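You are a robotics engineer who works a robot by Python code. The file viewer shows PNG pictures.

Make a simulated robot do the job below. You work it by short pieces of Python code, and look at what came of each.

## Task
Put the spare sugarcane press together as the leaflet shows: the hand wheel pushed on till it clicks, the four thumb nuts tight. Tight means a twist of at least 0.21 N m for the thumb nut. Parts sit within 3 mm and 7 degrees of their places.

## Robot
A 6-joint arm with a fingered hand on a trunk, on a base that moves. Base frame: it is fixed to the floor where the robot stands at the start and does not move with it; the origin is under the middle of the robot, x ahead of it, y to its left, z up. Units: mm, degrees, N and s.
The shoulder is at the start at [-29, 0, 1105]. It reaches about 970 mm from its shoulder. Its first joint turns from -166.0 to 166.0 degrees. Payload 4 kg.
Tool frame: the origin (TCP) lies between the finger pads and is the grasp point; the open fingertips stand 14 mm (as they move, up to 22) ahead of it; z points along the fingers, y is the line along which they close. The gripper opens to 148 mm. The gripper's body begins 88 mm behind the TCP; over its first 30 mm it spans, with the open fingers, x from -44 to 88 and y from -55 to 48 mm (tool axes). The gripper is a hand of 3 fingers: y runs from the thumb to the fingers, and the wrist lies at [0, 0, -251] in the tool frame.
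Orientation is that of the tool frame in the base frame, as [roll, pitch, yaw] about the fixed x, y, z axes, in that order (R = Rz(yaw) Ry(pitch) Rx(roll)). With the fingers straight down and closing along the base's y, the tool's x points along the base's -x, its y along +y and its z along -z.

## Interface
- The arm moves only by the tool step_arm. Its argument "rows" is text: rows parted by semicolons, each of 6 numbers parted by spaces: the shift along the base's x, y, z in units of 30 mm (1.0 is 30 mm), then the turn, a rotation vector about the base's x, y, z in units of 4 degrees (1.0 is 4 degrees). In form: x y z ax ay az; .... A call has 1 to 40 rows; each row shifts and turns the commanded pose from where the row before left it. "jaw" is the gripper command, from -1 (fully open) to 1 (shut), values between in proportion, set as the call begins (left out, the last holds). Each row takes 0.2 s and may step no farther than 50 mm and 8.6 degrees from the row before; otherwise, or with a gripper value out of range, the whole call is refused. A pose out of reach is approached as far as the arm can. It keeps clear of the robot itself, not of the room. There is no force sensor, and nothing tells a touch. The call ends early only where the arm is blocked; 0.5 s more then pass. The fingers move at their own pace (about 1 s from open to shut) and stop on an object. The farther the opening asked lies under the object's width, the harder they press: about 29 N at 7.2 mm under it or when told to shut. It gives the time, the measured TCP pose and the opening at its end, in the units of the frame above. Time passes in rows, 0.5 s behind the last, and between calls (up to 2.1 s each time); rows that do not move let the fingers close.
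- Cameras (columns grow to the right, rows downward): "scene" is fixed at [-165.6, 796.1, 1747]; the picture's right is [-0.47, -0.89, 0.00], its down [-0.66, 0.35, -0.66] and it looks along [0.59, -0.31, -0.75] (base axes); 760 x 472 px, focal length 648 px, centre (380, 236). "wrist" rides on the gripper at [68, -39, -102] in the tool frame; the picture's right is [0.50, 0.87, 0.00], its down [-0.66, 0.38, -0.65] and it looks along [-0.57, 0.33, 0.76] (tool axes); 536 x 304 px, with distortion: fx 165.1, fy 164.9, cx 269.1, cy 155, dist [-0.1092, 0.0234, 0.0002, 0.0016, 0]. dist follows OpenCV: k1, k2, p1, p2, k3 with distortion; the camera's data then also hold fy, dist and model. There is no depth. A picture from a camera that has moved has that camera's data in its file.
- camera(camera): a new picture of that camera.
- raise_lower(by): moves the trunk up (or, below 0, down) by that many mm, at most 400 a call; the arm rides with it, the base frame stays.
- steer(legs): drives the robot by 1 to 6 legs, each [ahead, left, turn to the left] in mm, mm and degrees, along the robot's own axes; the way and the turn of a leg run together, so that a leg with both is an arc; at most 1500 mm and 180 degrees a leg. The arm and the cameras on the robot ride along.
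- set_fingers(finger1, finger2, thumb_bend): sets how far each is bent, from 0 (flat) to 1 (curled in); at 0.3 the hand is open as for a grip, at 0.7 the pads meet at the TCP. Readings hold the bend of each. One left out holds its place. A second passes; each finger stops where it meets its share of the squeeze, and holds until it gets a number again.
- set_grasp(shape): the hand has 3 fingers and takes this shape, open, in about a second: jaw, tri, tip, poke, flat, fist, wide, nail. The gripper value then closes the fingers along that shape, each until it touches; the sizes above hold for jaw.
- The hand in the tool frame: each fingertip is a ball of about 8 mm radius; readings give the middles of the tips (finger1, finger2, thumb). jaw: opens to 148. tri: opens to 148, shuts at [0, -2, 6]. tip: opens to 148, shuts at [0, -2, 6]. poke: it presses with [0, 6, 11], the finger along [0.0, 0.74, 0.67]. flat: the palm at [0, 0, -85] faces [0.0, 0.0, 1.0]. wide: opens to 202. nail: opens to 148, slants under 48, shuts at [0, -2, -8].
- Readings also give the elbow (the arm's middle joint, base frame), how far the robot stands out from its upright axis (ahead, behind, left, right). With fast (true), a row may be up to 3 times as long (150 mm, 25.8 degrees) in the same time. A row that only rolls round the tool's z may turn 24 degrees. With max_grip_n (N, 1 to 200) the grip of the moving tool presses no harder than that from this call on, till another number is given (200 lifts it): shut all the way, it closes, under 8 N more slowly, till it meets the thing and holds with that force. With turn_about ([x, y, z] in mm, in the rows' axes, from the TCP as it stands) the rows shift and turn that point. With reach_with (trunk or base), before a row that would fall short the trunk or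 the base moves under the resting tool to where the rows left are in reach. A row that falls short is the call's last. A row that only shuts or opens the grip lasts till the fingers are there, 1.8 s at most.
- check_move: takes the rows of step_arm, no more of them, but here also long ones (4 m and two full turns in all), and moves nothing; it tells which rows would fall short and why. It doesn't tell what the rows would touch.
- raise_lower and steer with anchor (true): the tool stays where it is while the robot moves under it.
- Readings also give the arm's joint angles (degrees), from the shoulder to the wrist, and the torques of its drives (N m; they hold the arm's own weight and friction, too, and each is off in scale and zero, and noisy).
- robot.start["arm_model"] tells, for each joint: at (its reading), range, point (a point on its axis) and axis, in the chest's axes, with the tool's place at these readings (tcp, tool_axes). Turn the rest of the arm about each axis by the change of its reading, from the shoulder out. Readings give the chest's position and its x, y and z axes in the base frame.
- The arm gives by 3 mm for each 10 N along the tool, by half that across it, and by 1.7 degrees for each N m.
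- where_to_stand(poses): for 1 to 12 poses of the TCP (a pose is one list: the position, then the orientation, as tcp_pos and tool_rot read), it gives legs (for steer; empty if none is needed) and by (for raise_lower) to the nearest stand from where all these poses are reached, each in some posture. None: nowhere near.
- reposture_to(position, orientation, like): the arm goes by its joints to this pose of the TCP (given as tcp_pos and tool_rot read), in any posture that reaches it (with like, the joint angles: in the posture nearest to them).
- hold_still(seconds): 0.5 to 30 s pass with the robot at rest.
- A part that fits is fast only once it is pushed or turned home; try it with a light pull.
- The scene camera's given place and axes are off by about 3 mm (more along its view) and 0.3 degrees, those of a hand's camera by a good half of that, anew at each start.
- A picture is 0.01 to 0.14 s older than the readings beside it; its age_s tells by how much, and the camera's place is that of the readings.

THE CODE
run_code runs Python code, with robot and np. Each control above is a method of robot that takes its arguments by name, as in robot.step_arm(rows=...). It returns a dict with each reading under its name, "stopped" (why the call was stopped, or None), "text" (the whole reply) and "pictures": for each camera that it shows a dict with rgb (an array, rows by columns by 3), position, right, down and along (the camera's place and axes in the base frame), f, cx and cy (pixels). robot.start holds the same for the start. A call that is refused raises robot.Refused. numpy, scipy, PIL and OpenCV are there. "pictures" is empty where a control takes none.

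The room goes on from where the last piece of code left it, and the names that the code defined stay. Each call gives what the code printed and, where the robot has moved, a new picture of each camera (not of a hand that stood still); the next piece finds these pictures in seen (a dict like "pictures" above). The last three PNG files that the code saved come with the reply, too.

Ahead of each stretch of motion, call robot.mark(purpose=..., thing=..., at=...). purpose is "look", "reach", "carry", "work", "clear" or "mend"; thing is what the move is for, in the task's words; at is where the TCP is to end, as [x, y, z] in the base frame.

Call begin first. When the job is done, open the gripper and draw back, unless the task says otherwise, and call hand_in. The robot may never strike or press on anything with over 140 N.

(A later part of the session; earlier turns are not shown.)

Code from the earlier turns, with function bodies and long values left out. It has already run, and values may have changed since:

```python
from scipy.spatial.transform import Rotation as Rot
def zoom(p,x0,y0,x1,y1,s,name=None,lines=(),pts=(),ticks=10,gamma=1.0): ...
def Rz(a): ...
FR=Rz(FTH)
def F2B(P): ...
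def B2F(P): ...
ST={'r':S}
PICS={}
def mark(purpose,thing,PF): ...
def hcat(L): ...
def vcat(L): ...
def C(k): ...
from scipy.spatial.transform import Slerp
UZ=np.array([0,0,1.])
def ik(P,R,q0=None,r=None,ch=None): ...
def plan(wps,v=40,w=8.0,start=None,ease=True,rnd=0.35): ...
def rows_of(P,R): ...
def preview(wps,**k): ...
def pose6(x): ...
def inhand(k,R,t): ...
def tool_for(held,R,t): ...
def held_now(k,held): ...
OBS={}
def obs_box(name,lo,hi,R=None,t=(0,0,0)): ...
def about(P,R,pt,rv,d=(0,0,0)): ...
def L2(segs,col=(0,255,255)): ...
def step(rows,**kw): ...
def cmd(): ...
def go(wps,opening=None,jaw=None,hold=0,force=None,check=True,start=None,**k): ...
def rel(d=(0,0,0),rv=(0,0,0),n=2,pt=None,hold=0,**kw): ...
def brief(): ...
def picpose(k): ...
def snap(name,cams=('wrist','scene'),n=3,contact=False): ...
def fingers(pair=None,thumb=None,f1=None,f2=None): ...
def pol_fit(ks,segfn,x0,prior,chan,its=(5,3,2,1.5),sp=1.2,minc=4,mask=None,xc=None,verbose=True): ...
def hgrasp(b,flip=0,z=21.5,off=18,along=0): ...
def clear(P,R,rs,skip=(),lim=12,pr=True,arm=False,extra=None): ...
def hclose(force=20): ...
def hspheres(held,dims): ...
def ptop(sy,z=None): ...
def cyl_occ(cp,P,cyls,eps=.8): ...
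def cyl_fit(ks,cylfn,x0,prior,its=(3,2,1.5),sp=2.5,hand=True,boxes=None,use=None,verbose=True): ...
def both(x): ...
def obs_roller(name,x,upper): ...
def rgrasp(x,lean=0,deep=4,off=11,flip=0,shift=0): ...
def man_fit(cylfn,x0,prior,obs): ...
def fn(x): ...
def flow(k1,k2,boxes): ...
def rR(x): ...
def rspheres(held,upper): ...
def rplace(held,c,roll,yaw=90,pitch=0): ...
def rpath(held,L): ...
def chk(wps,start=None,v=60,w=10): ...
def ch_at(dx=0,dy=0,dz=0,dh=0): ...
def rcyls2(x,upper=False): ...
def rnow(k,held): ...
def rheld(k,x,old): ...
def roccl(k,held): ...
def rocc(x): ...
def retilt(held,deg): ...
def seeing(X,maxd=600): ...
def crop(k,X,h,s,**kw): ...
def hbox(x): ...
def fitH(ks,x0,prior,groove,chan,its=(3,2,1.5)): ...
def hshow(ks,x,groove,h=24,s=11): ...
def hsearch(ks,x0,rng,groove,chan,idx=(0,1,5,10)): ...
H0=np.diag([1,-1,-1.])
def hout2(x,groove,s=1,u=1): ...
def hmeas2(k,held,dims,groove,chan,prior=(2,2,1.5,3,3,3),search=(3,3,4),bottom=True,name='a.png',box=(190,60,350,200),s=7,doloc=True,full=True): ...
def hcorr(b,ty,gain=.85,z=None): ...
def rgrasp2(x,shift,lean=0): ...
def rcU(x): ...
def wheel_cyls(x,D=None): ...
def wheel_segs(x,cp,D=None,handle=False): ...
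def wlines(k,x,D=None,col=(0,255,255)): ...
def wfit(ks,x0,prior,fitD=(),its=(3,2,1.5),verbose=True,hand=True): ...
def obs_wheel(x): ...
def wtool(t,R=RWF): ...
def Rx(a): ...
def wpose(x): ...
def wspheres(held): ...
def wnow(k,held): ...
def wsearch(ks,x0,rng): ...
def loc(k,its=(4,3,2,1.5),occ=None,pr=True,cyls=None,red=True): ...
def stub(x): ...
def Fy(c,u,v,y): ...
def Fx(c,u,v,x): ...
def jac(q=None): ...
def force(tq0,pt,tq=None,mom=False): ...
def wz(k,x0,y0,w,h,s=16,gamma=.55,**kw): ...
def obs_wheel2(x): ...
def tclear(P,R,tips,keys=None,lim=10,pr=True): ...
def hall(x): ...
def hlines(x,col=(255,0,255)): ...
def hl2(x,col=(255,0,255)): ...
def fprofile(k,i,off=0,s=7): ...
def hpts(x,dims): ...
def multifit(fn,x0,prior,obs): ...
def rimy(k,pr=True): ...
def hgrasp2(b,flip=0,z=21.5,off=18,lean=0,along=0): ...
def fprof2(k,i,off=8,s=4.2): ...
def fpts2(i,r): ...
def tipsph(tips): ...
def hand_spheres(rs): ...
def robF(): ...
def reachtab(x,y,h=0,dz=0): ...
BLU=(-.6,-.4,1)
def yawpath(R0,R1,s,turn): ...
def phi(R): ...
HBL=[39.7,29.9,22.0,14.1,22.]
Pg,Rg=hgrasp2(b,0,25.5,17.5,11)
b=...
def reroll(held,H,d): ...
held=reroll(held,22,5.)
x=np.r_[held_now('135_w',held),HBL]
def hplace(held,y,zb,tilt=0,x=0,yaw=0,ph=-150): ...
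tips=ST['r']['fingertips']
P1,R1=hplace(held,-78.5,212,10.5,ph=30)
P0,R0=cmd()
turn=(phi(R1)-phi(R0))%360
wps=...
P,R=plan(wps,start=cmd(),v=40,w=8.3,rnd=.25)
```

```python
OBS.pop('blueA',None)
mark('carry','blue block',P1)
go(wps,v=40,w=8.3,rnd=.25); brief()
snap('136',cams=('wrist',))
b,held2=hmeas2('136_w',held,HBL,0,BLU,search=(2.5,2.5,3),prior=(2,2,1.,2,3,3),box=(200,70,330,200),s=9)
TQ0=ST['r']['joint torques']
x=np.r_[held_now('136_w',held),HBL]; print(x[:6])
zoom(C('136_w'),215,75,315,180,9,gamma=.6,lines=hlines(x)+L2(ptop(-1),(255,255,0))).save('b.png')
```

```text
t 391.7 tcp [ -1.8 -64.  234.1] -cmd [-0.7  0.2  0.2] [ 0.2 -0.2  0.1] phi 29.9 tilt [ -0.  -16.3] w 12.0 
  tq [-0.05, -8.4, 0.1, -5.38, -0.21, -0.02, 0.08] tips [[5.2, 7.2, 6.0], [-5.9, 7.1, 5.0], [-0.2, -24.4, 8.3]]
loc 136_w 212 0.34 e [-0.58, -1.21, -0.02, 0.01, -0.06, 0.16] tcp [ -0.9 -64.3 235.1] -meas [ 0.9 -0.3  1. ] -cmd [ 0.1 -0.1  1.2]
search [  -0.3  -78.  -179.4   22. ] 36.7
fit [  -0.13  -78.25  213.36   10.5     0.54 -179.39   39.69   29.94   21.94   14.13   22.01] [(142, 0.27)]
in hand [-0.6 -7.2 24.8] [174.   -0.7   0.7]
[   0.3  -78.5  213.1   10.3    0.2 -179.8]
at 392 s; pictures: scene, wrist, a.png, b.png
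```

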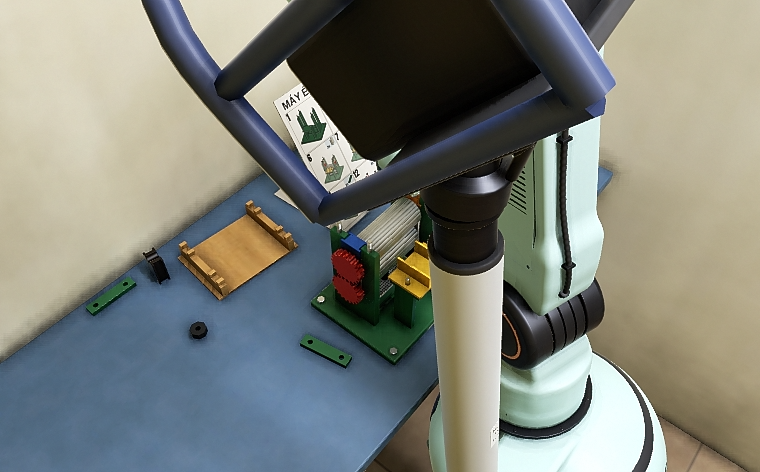

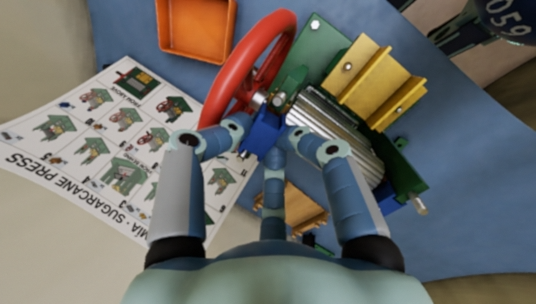

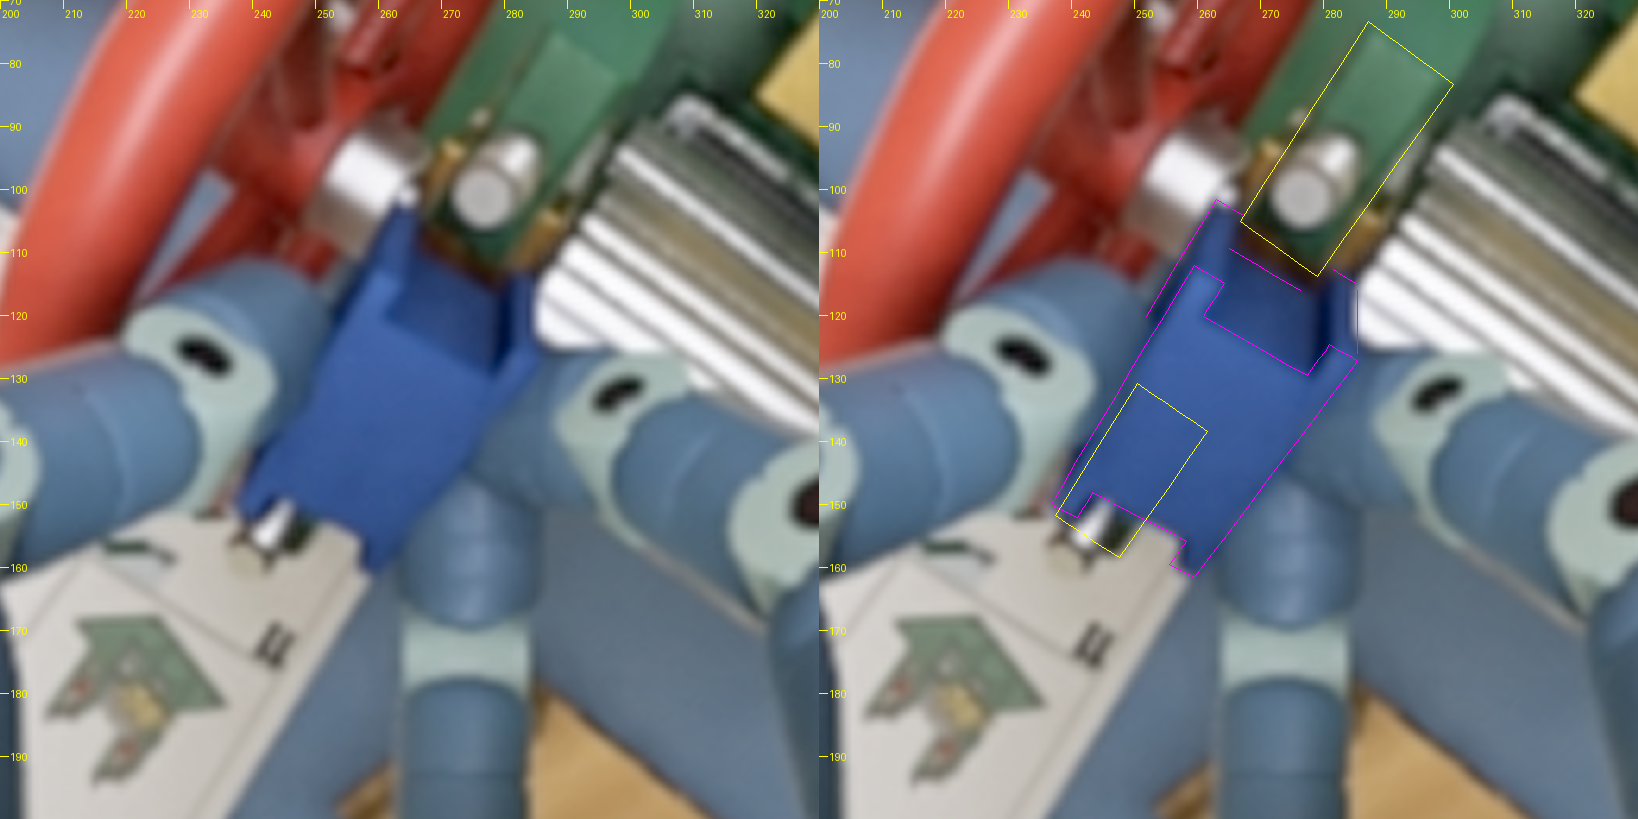

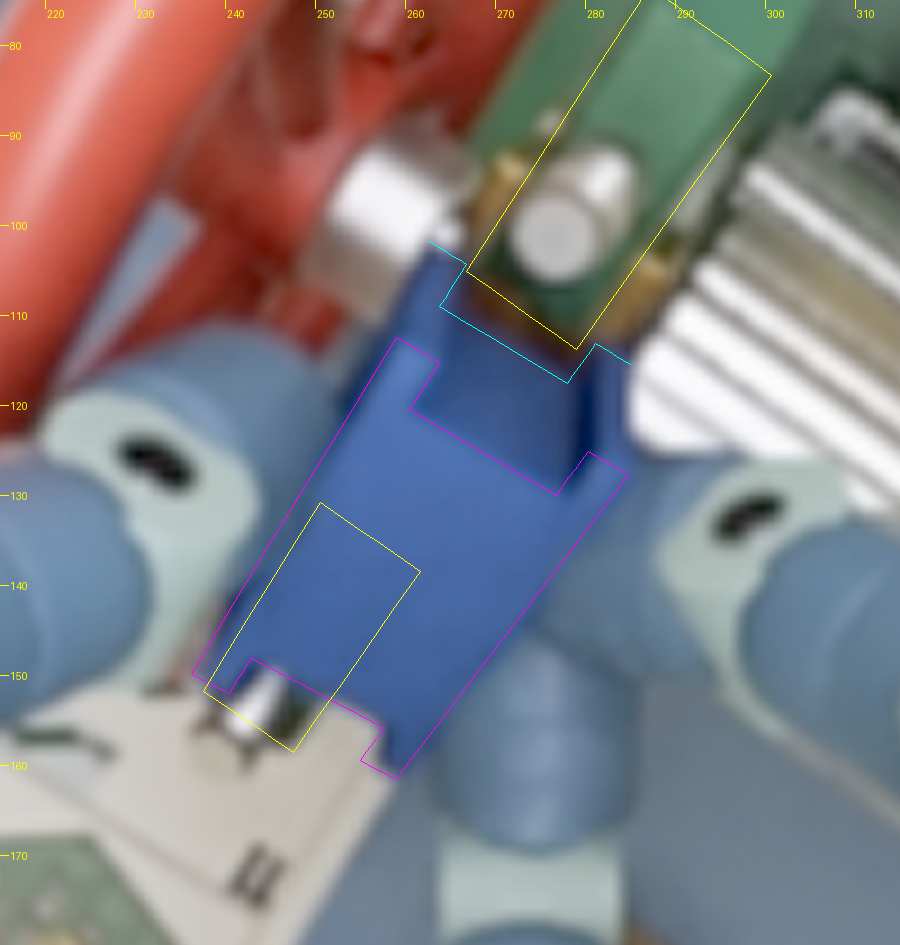

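```python
P0,R0=cmd(); Pb=P0+[-.4,-.8,-12]
mark('carry','blue block',Pb)
go([(P0+[-.4,-.8,-4],R0,4),(Pb,R0,4)],rnd=.1); brief(); force(TQ0,(0,-85,215))
snap('137',cams=('wrist',))
b,held3=hmeas2('137_w',held2,HBL,0,BLU,search=(2,2,2),prior=(2,2,.7,2,3,3),box=(200,70,330,200),s=9)
```

```text
t 393.1 tcp [ -1.7 -65.2 221.1] -cmd [-0.3 -0.2 -0.8] [ 0.1 -0.3  0.2] phi 30.0 tilt [  0.1 -16.4] w 12.1 
  tq [-1.13, -8.48, 0.16, -3.8, 0.3, 0.31, 0.07] tips [[5.2, 7.2, 6.0], [-5.9, 7.1, 5.0], [0.2, -25.5, 7.8]]
force [ 1.4 -3.7  0.1] moment  res [-0.2 -0.8  1.  -0.4 -0.2 -0.8]
loc 137_w 219 0.3 e [-0.48, -0.45, -0.55, 0.02, -0.1, 0.0] tcp [ -0.9 -64.5 220.5] -meas [ 0.8  0.7 -0.7] -cmd [ 0.5  0.5 -1.5]
search [  -0.   -78.5 -179.7   22. ] 38.4
fit [   1.4   -78.74  198.24   10.75    3.04 -179.32   39.69   29.91   21.97   14.12   22.  ] [(141, 0.29)]
in hand [-2.2 -7.3 25.4] [174.1  -3.1   1.4]
at 393 s; pictures: scene, wrist, a.png
```

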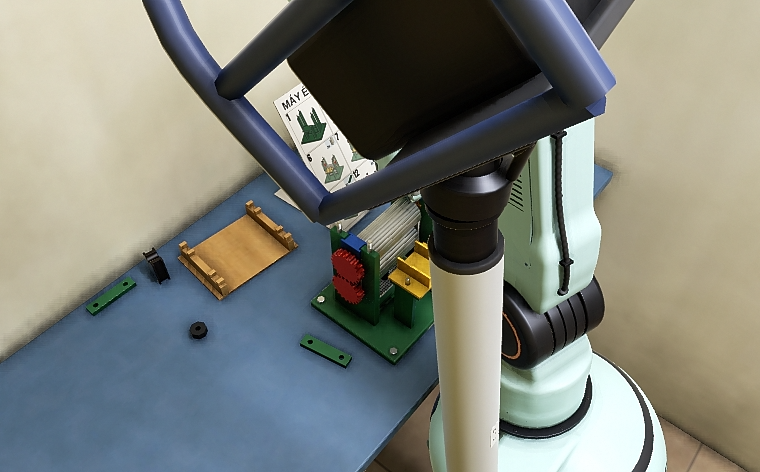

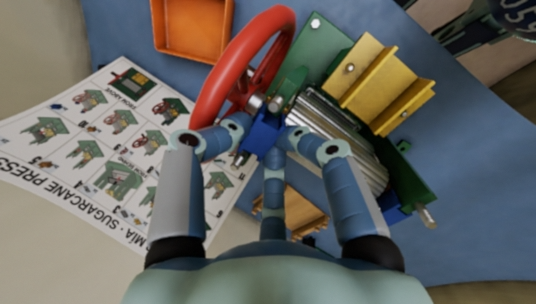

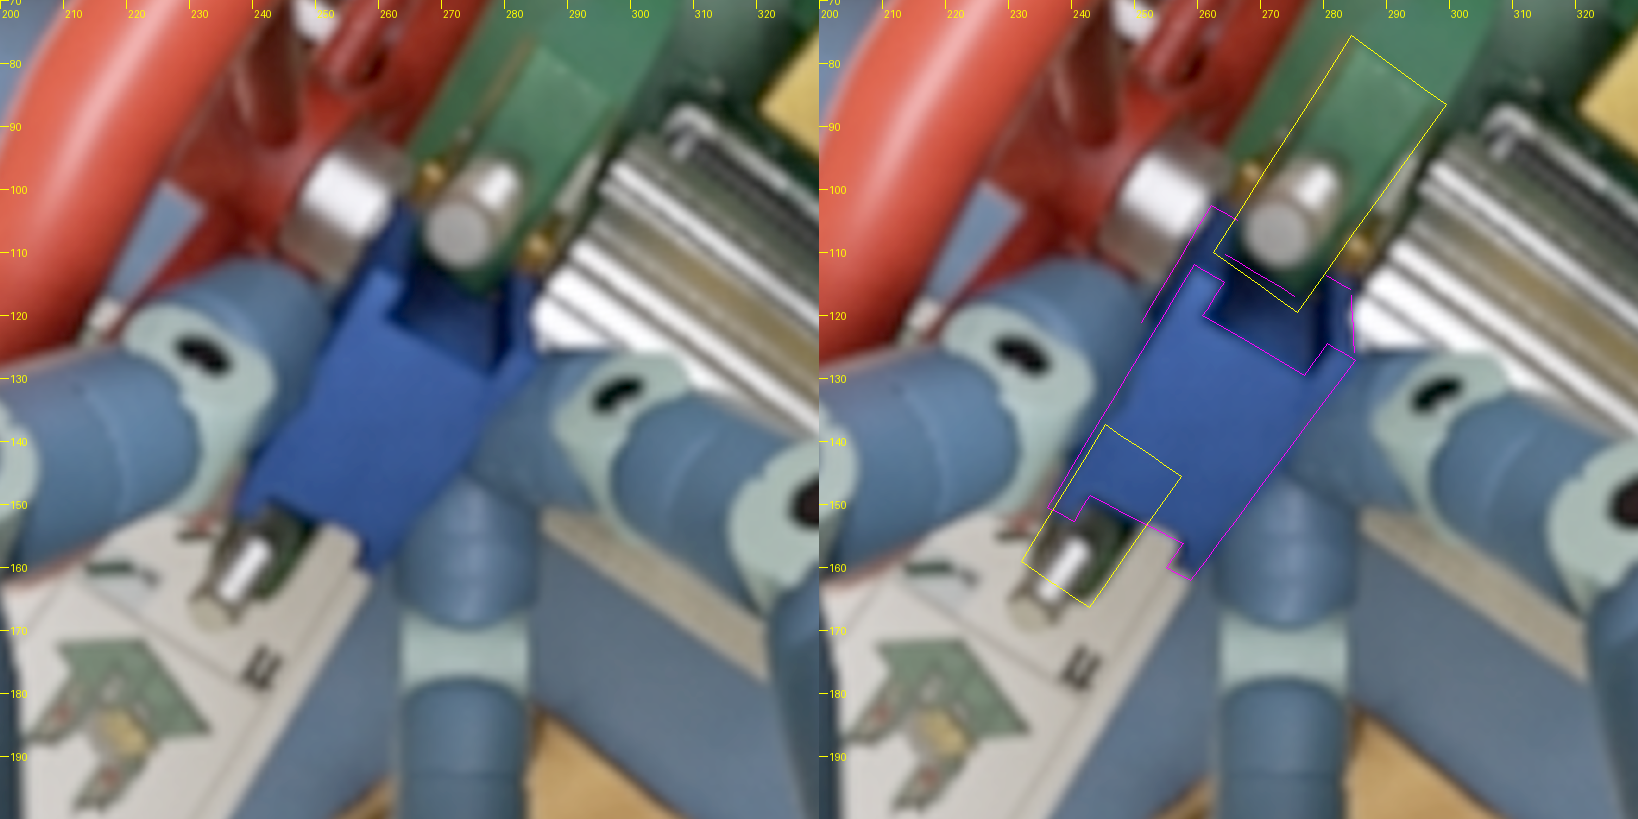

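```python
mark('clear','blue block',cmd()[0])
step(['0 0 0 0 0 0'],jaw=1,max_grip_n=4); brief()
fingers(pair=24); brief()
snap('138',cams=('wrist',)); loc('138_w')
bbR=np.r_[0,-79.2,182.4,0,0,180,39.7,29.9,22,14.1,23]
hcat([zoom(C('138_w'),200,60,330,190,6,gamma=.6),zoom(C('138_w'),200,60,330,190,6,gamma=.6,lines=hlines(bbR))]).save('a.png')
```

```text
t 393.8 tcp [ -1.8 -65.  221.2] -cmd [-0.4  0.  -0.7] [ 0.1 -0.2  0.2] phi 30.0 tilt [ -0.  -16.4] w 12.2 
  tq [-0.77, -8.4, 0.2, -4.04, 0.38, 0.37, -0.01] tips [[5.2, 7.2, 6.0], [-6.2, 6.7, 6.1], [0.2, -25.5, 7.8]]
t 395.1 tcp [ -3.  -63.7 221.1] -cmd [-1.6  1.3 -0.8] [ 0.2 -0.2  0.2] phi 30.0 tilt [ -0.  -16.3] w 23.4 
  tq [-0.41, -8.43, 0.14, -4.66, 0.17, 0.23, 0.02] tips [[10.3, 10.5, 5.9], [-10.9, 10.4, 5.6], [0.1, -27.2, 9.2]]
loc 138_w 219 0.33 e [-0.68, -0.46, -0.64, 0.04, -0.15, 0.01] tcp [ -1.2 -64.  220.5] -meas [ 1.8 -0.3 -0.6] -cmd [ 0.2  1.  -1.4]
at 395 s; pictures: scene, wrist, a.png
```

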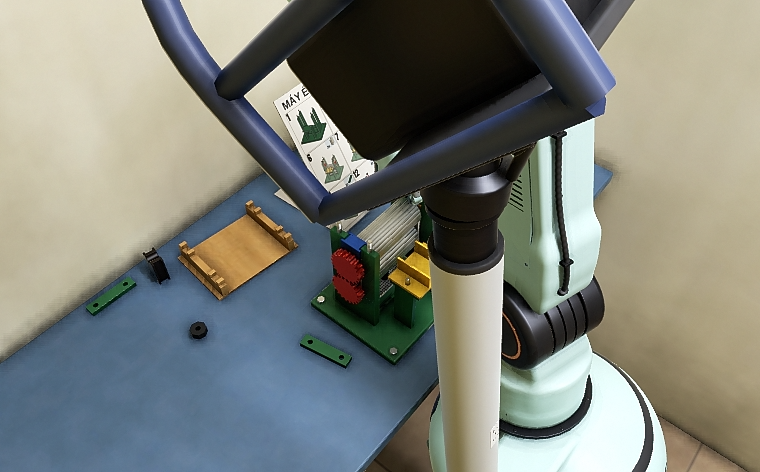

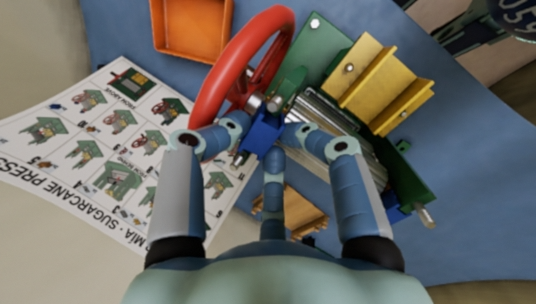

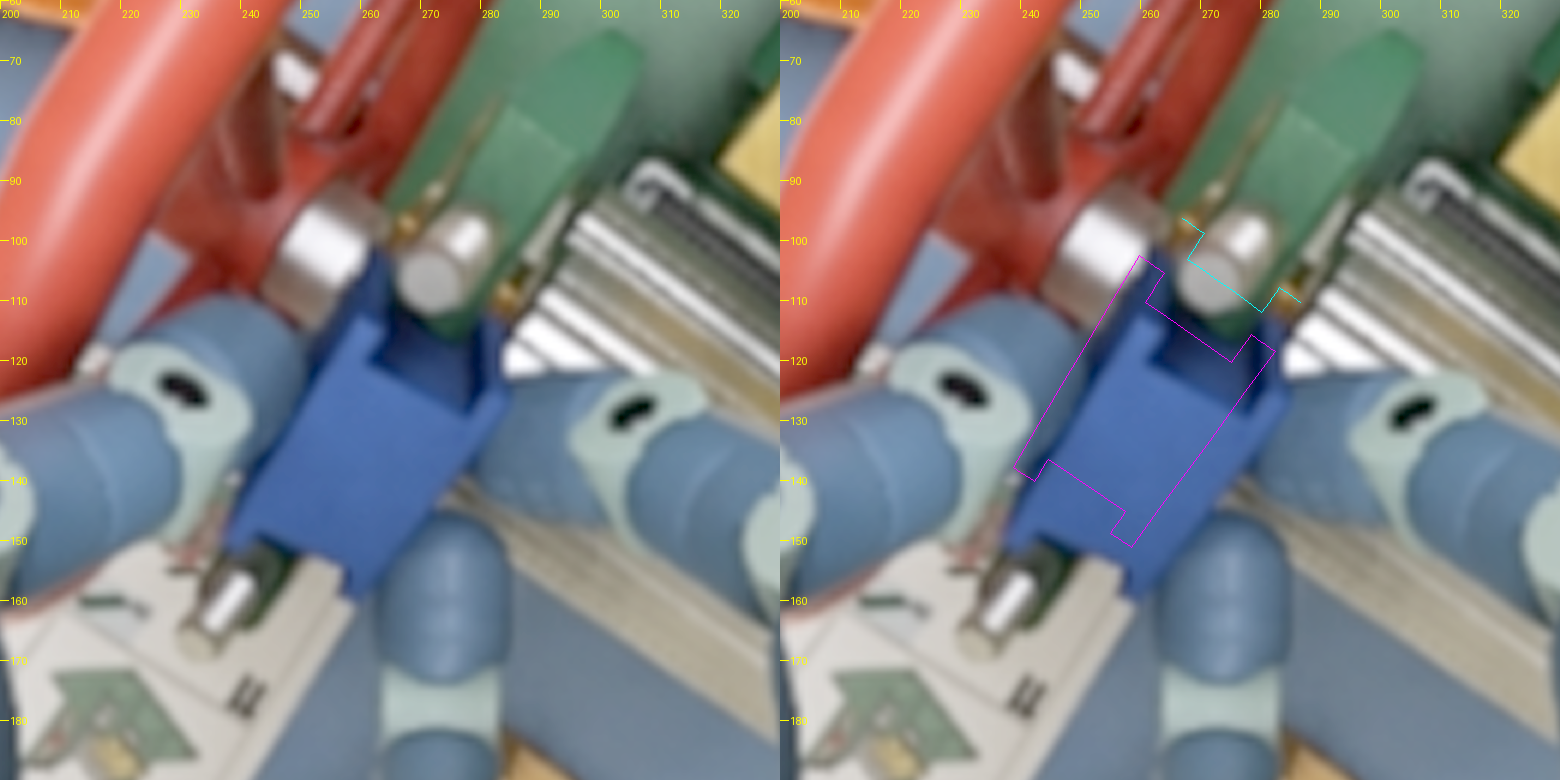

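```python
mark('clear','blue block',cmd()[0]+[0,1,20])
rel((0,1,20),n=3); brief()
snap('139',cams=('wrist',)); loc('139_w')
hcat([zoom(C('139_w'),200,50,330,180,6,gamma=.6),zoom(C('139_w'),200,50,330,180,6,gamma=.6,lines=hlines(bbR))]).save('a.png')
```

```text
t 396.2 tcp [ -2.8 -61.  241.1] -cmd [-1.3  3.  -0.8] [ 0.2 -0.2  0.2] phi 30.0 tilt [ -0.  -16.3] w 24.1 
  tq [0.23, -8.73, 0.23, -5.62, -0.04, 0.15, -0.02] tips [[14.8, 11.0, 6.6], [-16.3, 10.4, 5.4], [-0.6, -24.8, 8.7]]
loc 139_w 205 0.5 e [0.28, -0.35, -0.22, -0.09, -0.15, -0.09] tcp [ -1.4 -62.4 241.1] -meas [ 1.4 -1.4 -0. ] -cmd [ 0.   1.6 -0.8]
at 396 s; pictures: scene, wrist, a.png
```

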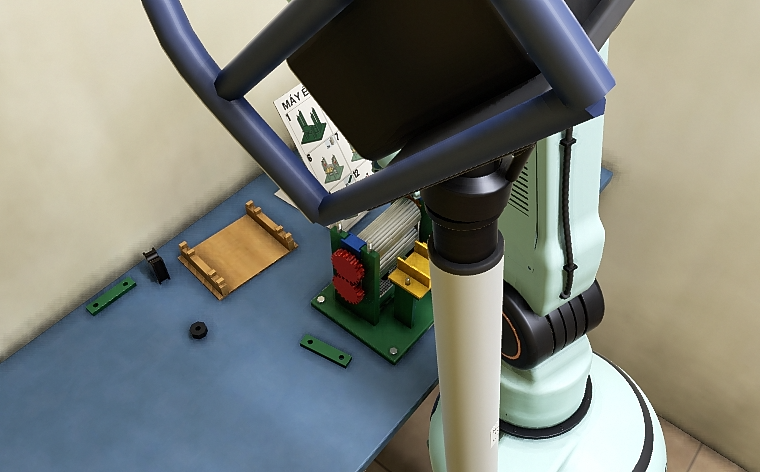

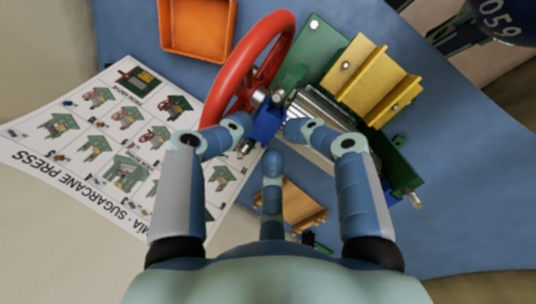

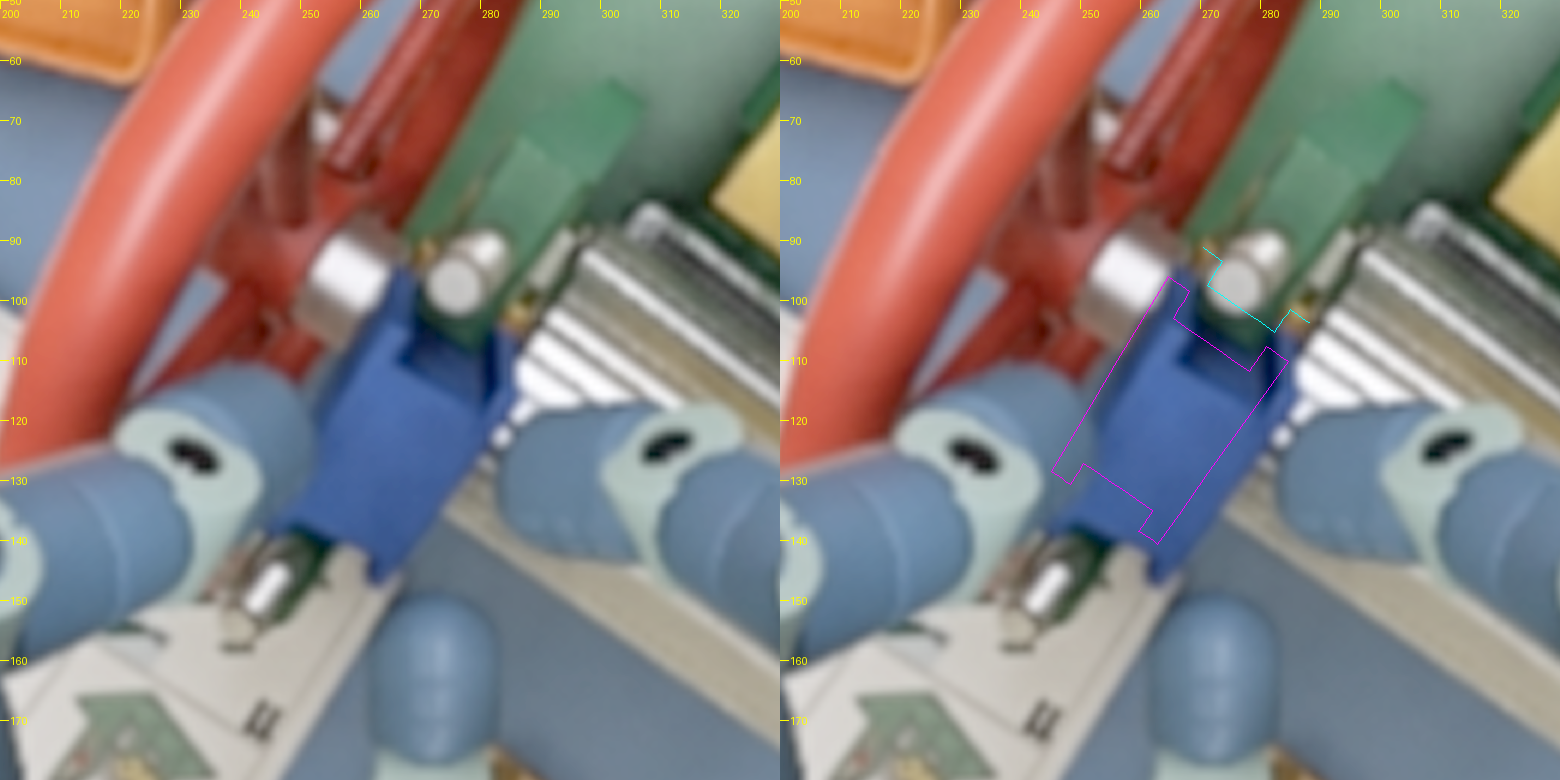

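```python
P0,R0=cmd(); TQ0=ST['r']['joint torques']
mark('work','blue block',P0+[0,3,-13])
go([(P0+[1,6.5,-2],R0,5),(P0+[1,6,-7],R0,3.5),(P0+[1,3.5,-13],R0,3.5)],rnd=.1); brief(); force(TQ0,(0,-84,220))
snap('140',cams=('wrist',)); loc('140_w')
hcat([zoom(C('140_w'),200,50,330,180,6,gamma=.6),zoom(C('140_w'),200,50,330,180,6,gamma=.6,lines=hlines(bbR))]).save('a.png')
```

```text
t 398.0 tcp [ -2.1 -58.9 228.4] -cmd [-1.7  1.6 -0.5] [ 0.2 -0.2  0.2] phi 30.0 tilt [ -0.  -16.3] w 28.2 
  tq [0.08, -8.7, 0.21, -5.33, -0.14, -0.02, 0.05] tips [[22.0, 12.9, 5.9], [-21.3, 12.8, 6.1], [-0.6, -24.8, 8.7]]
force [-0.4  0.9  1.1] moment  res [-0.7 -0.6  0.9 -0.4 -0.7  2.4]
loc 140_w 244 0.28 e [0.09, -0.71, -0.79, 0.13, -0.22, -0.01] tcp [ -1.  -59.  227.3] -meas [ 1.1 -0.1 -1.1] -cmd [-0.6  1.5 -1.6]
at 398 s; pictures: scene, wrist, a.png
```

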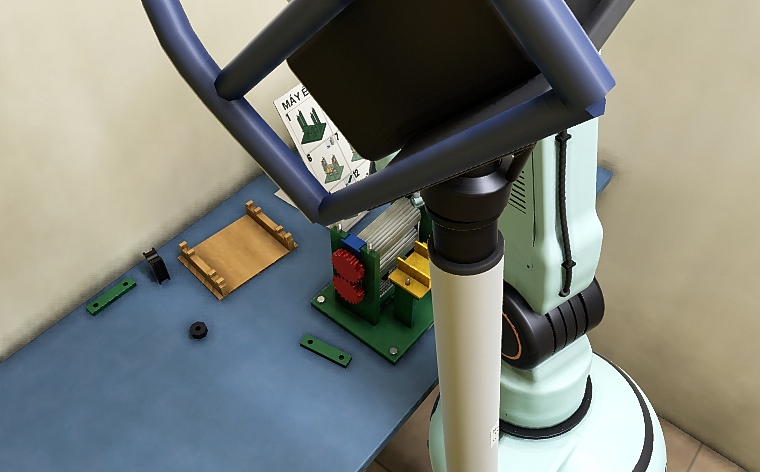

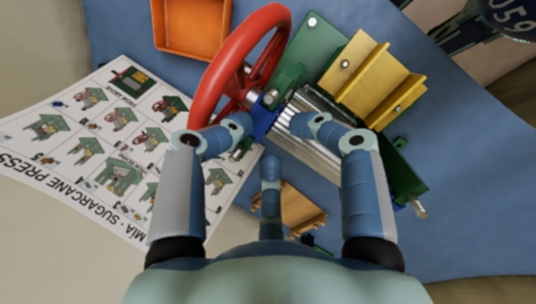

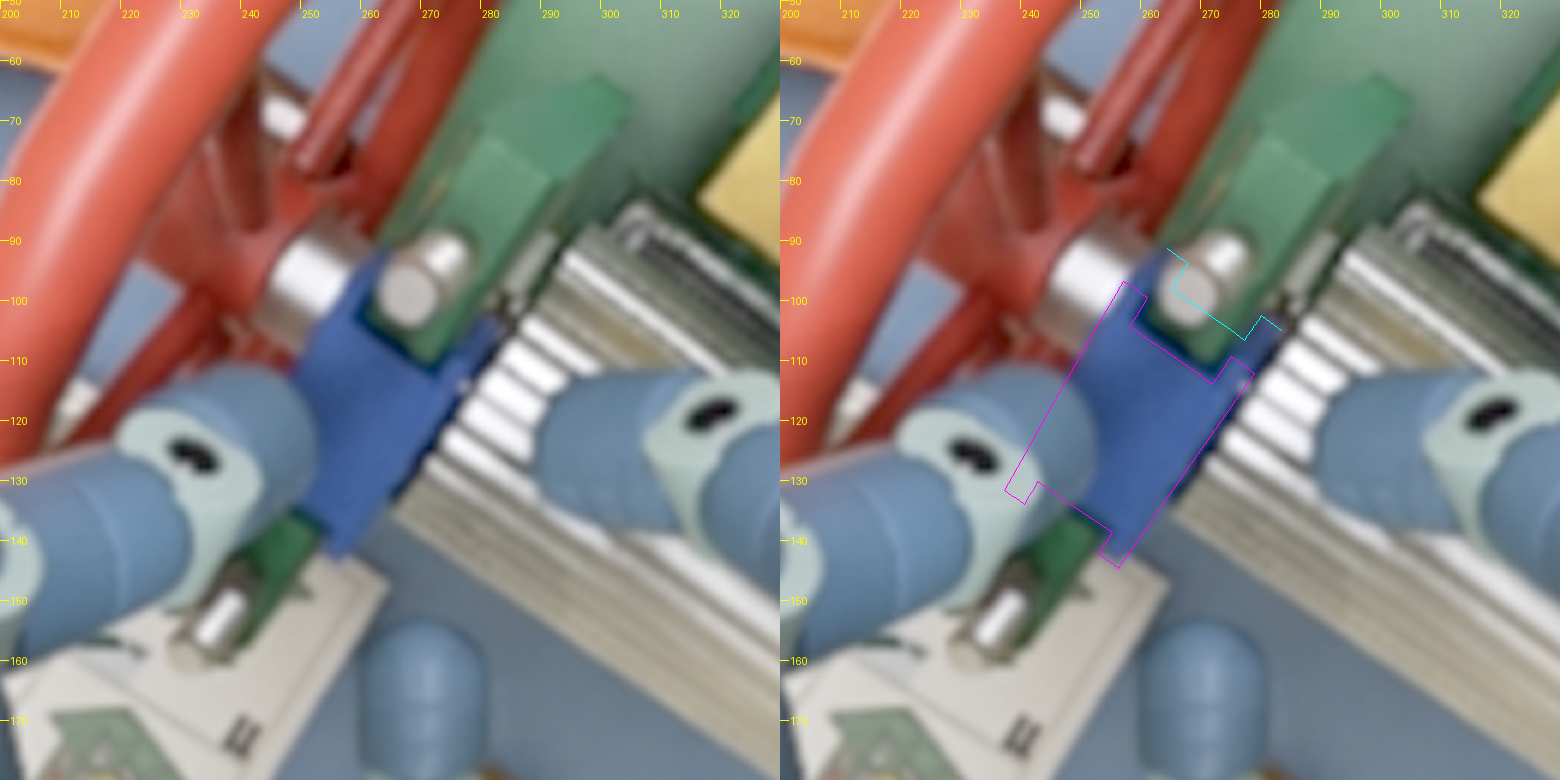

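```python
obs_box('blR',(-20,-90.2,182),(20,-68.2,205.4))
GRN=(-.5,1,-.5)
def capseg(x,holes=True):
    R,t=pose6(x); L,W,Tt,rh,a=x[6:11]; l,w=L/2,W/2; S=[]
    for s in(1,-1): S+=[((-l,s*w,Tt),(l,s*w,Tt),(0,s,0)),((s*l,-w,Tt),(s*l,w,Tt),(s,0,0))]
    if holes:
        for s in(1,-1):
            an=np.radians(np.arange(0,361,30)); Q=np.stack([s*a+rh*np.cos(an),rh*np.sin(an),0*an+Tt],1)
            for p,q in zip(Q[:-1],Q[1:]): m=np.array([s*a,0,Tt])-(p+q)/2; S.append((p,q,m/np.linalg.norm(m)))
    return [(R@np.array(p)+t,R@np.array(q)+t,R@np.array(m)) for p,q,m in S]
def caplines(x,col=(255,0,255)):
    R,t=pose6(x); L,W,Tt=x[6:9]; B=np.array([[1,1,0],[1,-1,0],[-1,-1,0],[-1,1,0],[1,1,0]])*[L/2,W/2,0]@R.T+t
    return L2([s[:2] for s in capseg(x)],col)+[(F2B(B),(0,255,255,120))]
def handmask(c,P,uv):
    if 'dist' not in c: return np.ones(len(P),bool)
    Pt=B2F(c['tcp']); Rt=FR.T@Rot.from_euler('xyz',c['rot'],degrees=True).as_matrix(); N,Q,rad=tipsph(c['tips']); X=Pt+Q@Rt.T; o=B2F(c['position']); d=P-o; Ld=np.linalg.norm(d,axis=1); d/=Ld[:,None]
    s=((X-o)@d.T); dist=np.sqrt(np.maximum(((X-o)**2).sum(1)[:,None]-s*s,0)); return ~((dist<rad[:,None]+1.)&(s<Ld[None]+3)).any(0)
cA=pol_fit(['127_s','128_s','133_s','125_w','126_w','131_w','132_w'],capseg,np.r_[-10,175,0,0,0,10.5,93,22,8.5,4.8,32],[3,3,.05,.1,.1,3,2,1,1.5,.5,1],GRN,its=(2,1.5,1.2),mask=handmask)
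cB=pol_fit(['127_s','128_s','133_s','130_w','129_w'],capseg,np.r_[379.5,344,0,0,0,89,cA[6:]],[3,3,.05,.1,.1,3,.1,.1,.1,.1,.1],GRN,its=(2,1.5,1.2),mask=handmask)
vcat([hcat([crop('133_s',cA[:3],30,8,lines=caplines(cA)),crop('131_w',cA[:3],30,8,lines=caplines(cA)),crop('130_w',cB[:3],48,5,lines=caplines(cB),gamma=.6)])]).save('a.png')
```

```text
fit [ -9.77 174.06  -0.     0.09  -0.09  10.64  94.78  22.47   5.92   4.14  32.07] [(238, 0.1), (238, 0.08), (238, 0.09), (238, 0.14), (238, 0.24), (238, 0.19), (238, 0.16)]
fit [379.8  343.76  -0.02   0.05  -0.04  88.92  94.61  22.33   5.83   4.21  32.1 ] [(215, 0.11), (216, 0.08), (216, 0.1), (156, 0.2), (57, 0.74)]
at 398 s; pictures: a.png
```

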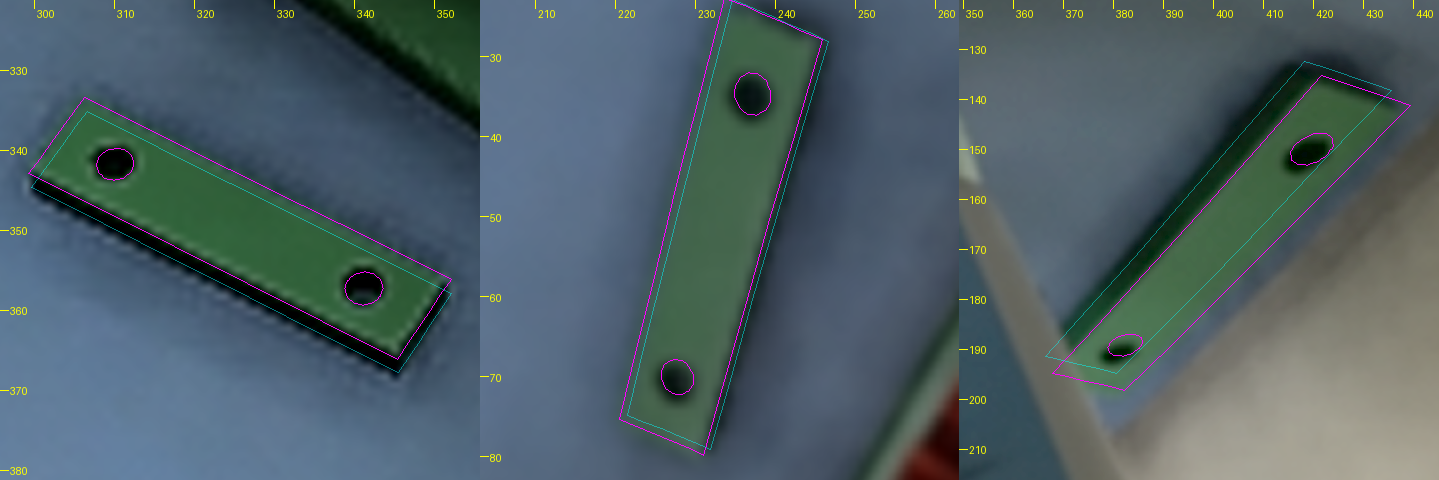

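```python
CD=[94.4,22.1,7.5,4.5,32.05]
def capgrasp(c,flip,z,off,lean):
    P,R=hgrasp(c,flip,z,off); return about(P,R,np.array([c[0],c[1],8.]),np.cross([0,0,1.],R[:,1])*lean,(0,0,0))
Pg,Rg=capgrasp(cA,1,16.5,17,4); print(Pg,phi(Rg))
P0,R0=cmd(); Rm=Slerp([0,1],Rot.from_matrix([R0,Rg]))
wps=[(P0+[0,10,45],R0,25),(np.array([-3,90,292.]),Rm(.5).as_matrix()),(np.array([-10,195,255.]),Rm(.9).as_matrix()),(np.array([-13,200,140.]),Rg),(Pg+Rg[:,2]*-38,Rg,30)]
P,R=plan(wps,start=cmd(),v=45,w=8.3,rnd=.25); clear(P[2:],R[2:],(24,24,30),lim=30,arm=True); preview(wps,start=cmd(),v=45,w=8.3,rnd=.25); clear(Pg,Rg,(9,9,43),lim=30,arm=True)
```

```text
[-13.  191.3  15.3] 40.583235865285076
clear: [('whrim', 13.6, 'thd', 0), ('studRF', 23.2, 'f1d', 0), ('rL2', 23.9, 'thp', 13), ('studRB', 24.0, 'f2d', 0), ('rU2', 25.9, 'thp', 11)]
15 rows; qmin [-22.1 -11.3   0.  131.6 -38.8  11.  -91.5] qmax [ 17.1  24.5   0.  139.7 -11.9  52.7 -42.9] end [-19.7  24.5   0.  139.4 -38.8  11.  -42.9] err 0.0
clear: [('table', -2.5, 'f1d', 0), ('base', 17.5, 'thd', 0), ('rL2', 17.9, 'thp', 0)]
at 398 s; pictures: none, as the robot has not moved
```

```python
for dz in (0,-60,-120):
    q=[-20,24,0,139,-38,11,-43]
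    for h in (60,38,15,0):
        q,e=ik(Pg+[0,0,h],Rg,q,ch=ch_at(0,0,dz)); print(dz,h,q.round(0),round(e,1))
P,R=plan(wps+[(Pg,Rg,15)],start=cmd(),v=45,w=8.3,rnd=.25); print(robot.check_move(rows='; '.join(rows_of(P,R)))['text'])
```

```text
0 60 [-19.  20.   0. 140. -29.  14. -53.] 0.0
0 38 [-19.  24.   0. 140. -39.  11. -43.] 0.0
0 15 [-19.  29.   0. 139. -54.   8. -28.] 0.0
0 0 [-19.  32.   0. 138. -69.   7. -14.] 0.0
-60 60 [-20.  10.   0. 140. -17.  24. -65.] 0.0
-60 38 [-20.  14.   0. 140. -20.  20. -62.] 0.0
-60 15 [-20.  18.   0. 140. -25.  16. -57.] 0.0
-60 0 [-19.  20.   0. 140. -29.  14. -53.] 0.0
-120 60 [-21.   0.   0. 137. -12.  35. -71.] 0.0
-120 38 [-20.   4.   0. 138. -13.  31. -69.] 0.0
-120 15 [-20.   7.   0. 139. -15.  27. -67.] 0.0
-120 0 [-20.  10.   0. 140. -17.  24. -65.] 0.0
every row is in reach
fingertips at the last pose, as now bent (base frame): [[366.0, 608.0, 767.0], [402.0, 632.0, 767.0], [405.0, 589.0, 767.0]]
at 398 s; pictures: scene, wrist
```

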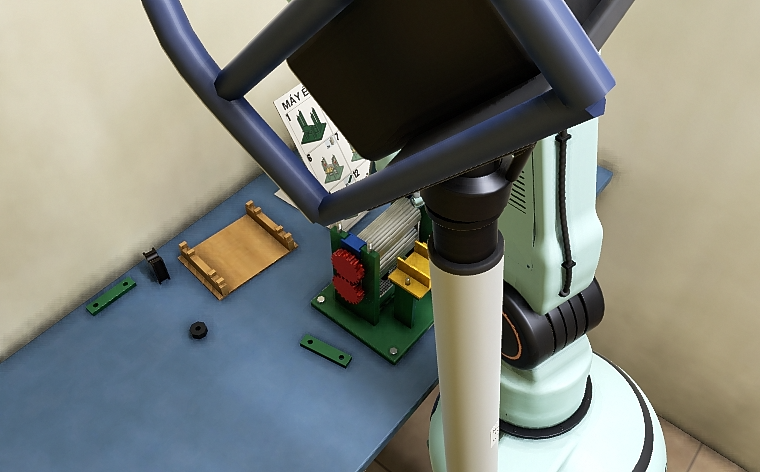

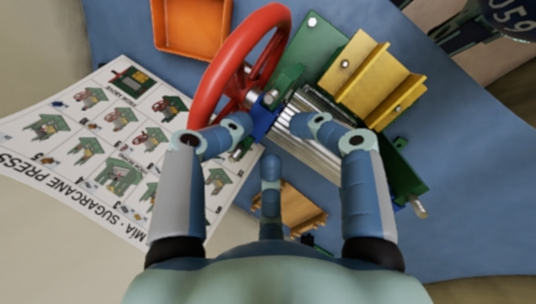

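```python
mark('reach','green cap',wps[-1][0])
go([wps[0]],v=45,w=8.3,force=12) if False else None
go(wps,v=45,w=8.3,rnd=.25,force=12); brief()
snap('141'); loc('141_w')
c=pol_fit(['141_w'],capseg,np.r_[cA[:6],CD],[3,3,2,.3,.3,3,.1,.1,.1,.3,.1],GRN,its=(3,2,1.5,1.2),mask=handmask)
zoom(C('141_w'),180,20,360,200,5,gamma=.7,lines=caplines(c)).save('a.png')
```

```text
t 402.1 tcp [-14.3 193.5  52.3] -cmd [-0.8 -0.4 -0.9] [-0.   0.2 -0. ] phi 40.5 tilt [ 0.5 -4. ] w 28.2 
  tq [-0.94, -12.72, 0.18, -2.14, 0.12, 0.11, 0.0] tips [[22.0, 12.9, 5.9], [-21.3, 12.8, 6.1], [-0.6, -24.8, 8.7]]
code191:12: RuntimeWarning: invalid value encountered in cast
  q=np.nan_to_num(uv).round().astype(int).clip([0,0],[535,303]); ok&=m[q[:,1],q[:,0]]==0; w=np.minimum(b[ok]/20,1)
loc 141_w 83 0.36 e [0.28, 0.41, 1.22, 0.09, 0.1, -0.02] tcp [-12.1 193.1  51.6] -meas [ 2.1 -0.4 -0.7] -cmd [ 1.4 -0.8 -1.6]
fit [ -8.2  174.43   0.08   0.07  -0.15  10.66  94.42  22.05   7.5    4.47  32.03] [(160, 0.12)]
at 402 s; pictures: scene, wrist, a.png
```

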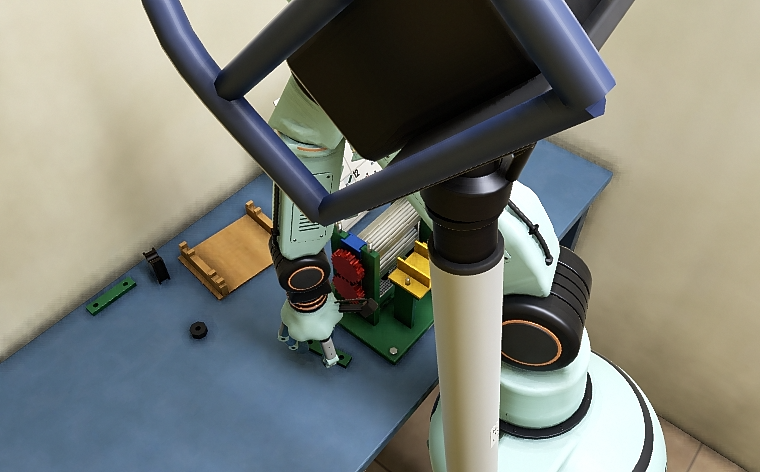

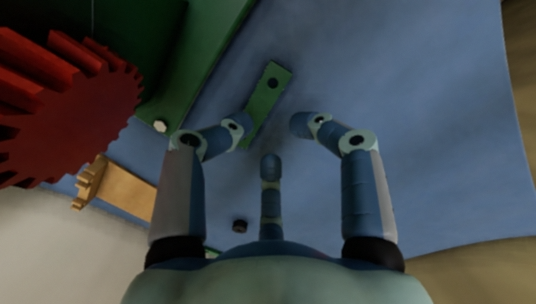

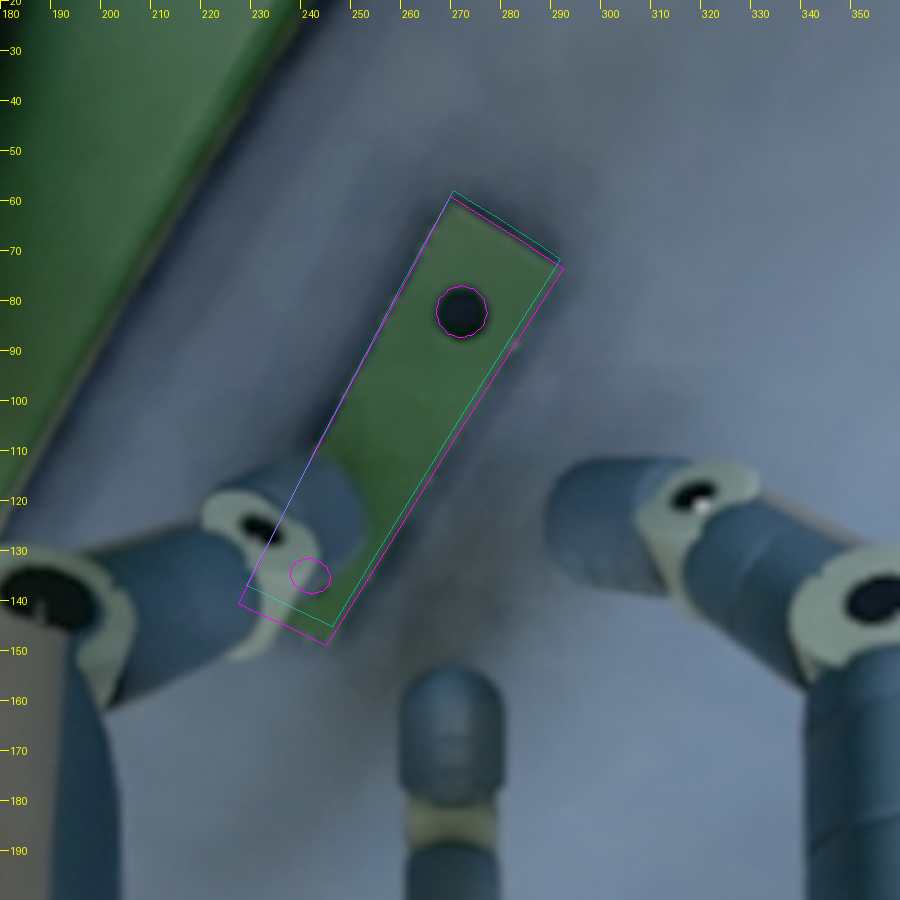

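```python
def poff(k): return picpose(k)[0]-B2F(PICS[k]['cmd'][0]) if False else picpose(k)[0]-cmd()[0]
dP=poff('141_w'); print(dP)
Pg,Rg=capgrasp(c,1,17.7,17,4); print(Pg)
mark('reach','green cap',Pg)
fingers(pair=9,thumb=42)
go([(Pg-dP+[0,0,14],Rg,12),(Pg-dP+[0,0,5],Rg,5)],v=12); TQ0=ST['r']['joint torques']; brief()
rel((0,0,-5),n=2); brief(); force(TQ0,Pg-[0,0,14])
snap('142',cams=('wrist',)); 
c2=pol_fit(['142_w'],capseg,c,[3,3,2,.3,.3,3,.1,.1,.1,.3,.1],GRN,its=(3,2,1.5,1.2),mask=handmask); print(inhand('142_w',*pose6(c2))[1])
zoom(C('142_w'),180,40,360,200,5,gamma=.7,lines=caplines(c2)).save('a.png')
```

```text
[ 1.4 -0.8 -1.6]
[-11.5 191.8  16.5]
t 404.8 tcp [-14.7 193.8  23.6] -cmd [-1.8  1.2  0.5] [ 0. -0.  0.] phi 40.6 tilt [ 0.7 -3.9] w 33.8 
  tq [-1.4, -13.52, 0.13, -1.45, 0.14, 0.05, -0.01] tips [[9.1, 4.7, 6.6], [-9.4, 4.8, 5.6], [1.2, -43.0, 6.1]]
t 405.7 tcp [-13.8 192.   17. ] -cmd [-1.  -0.6 -1.1] [ 0. -0.  0.] phi 40.6 tilt [ 0.7 -3.9] w 33.8 
  tq [-1.61, -13.89, 0.09, -1.53, 0.12, 0.12, 0.02] tips [[9.1, 4.7, 6.6], [-9.4, 4.8, 5.6], [1.2, -43.0, 6.1]]
force [-0.   0.1 -1.3] moment  res [-0.6  0.1 -0.1 -0.3  0.1  0.9]
fit [ -9.54 173.9    1.03   0.05  -0.07  10.81  94.42  22.09   7.5    4.4   32.02] [(216, 0.16)]
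[  0.2 -18.   17.6]
at 406 s; pictures: scene, wrist, a.png
```

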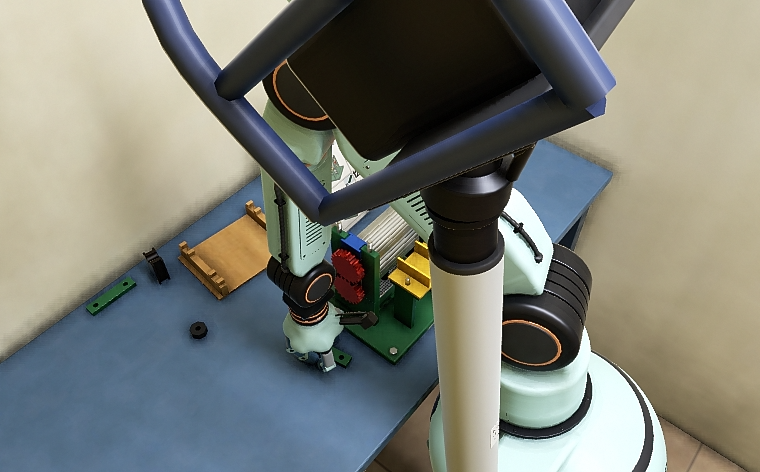

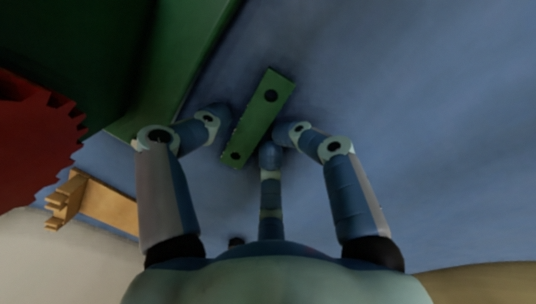

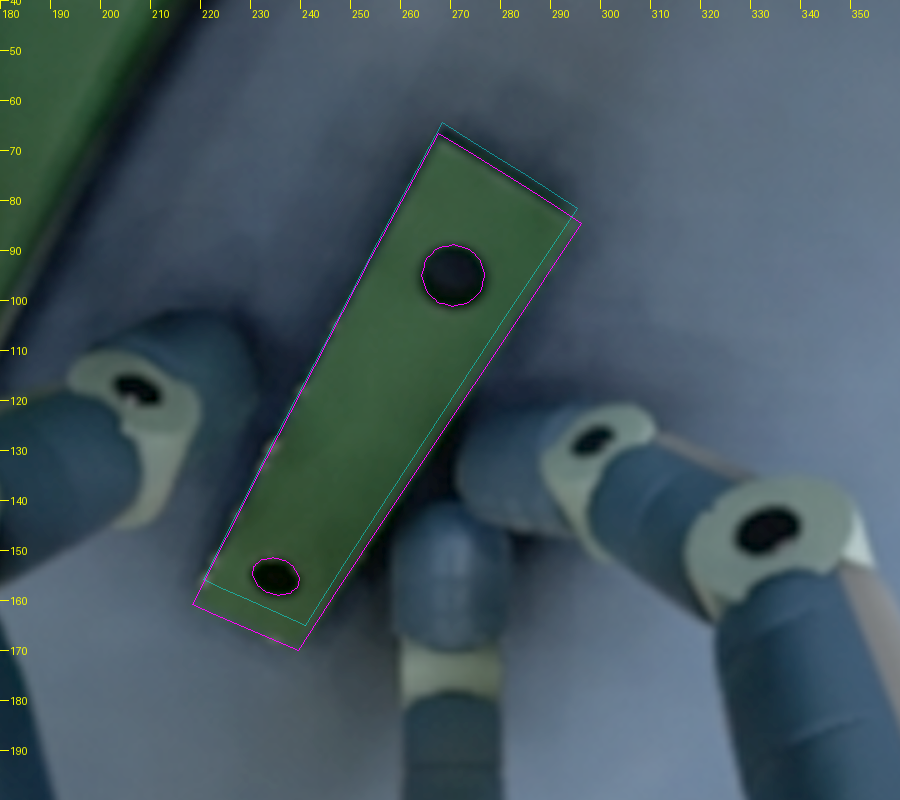

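```python
rel((0,0,-2.4),n=1); brief(); force(TQ0,Pg-[0,0,14])
```

```text
t 406.3 tcp [-14.8 191.6  16.5] -cmd [-2.  -1.   0.8] [ 0.  -0.  -0.2] phi 40.4 tilt [ 0.7 -3.9] w 32.9 
  tq [-0.66, -12.71, 0.13, -1.06, 0.17, 0.19, -0.01] tips [[8.1, 5.2, 6.3], [-8.2, 5.2, 6.3], [1.2, -43.0, 6.1]]
force [0.1 0.8 2.4] moment  res [ 1.  -0.2  0.1  0.3 -0.2 -0.1]
at 406 s; pictures: scene, wrist
```

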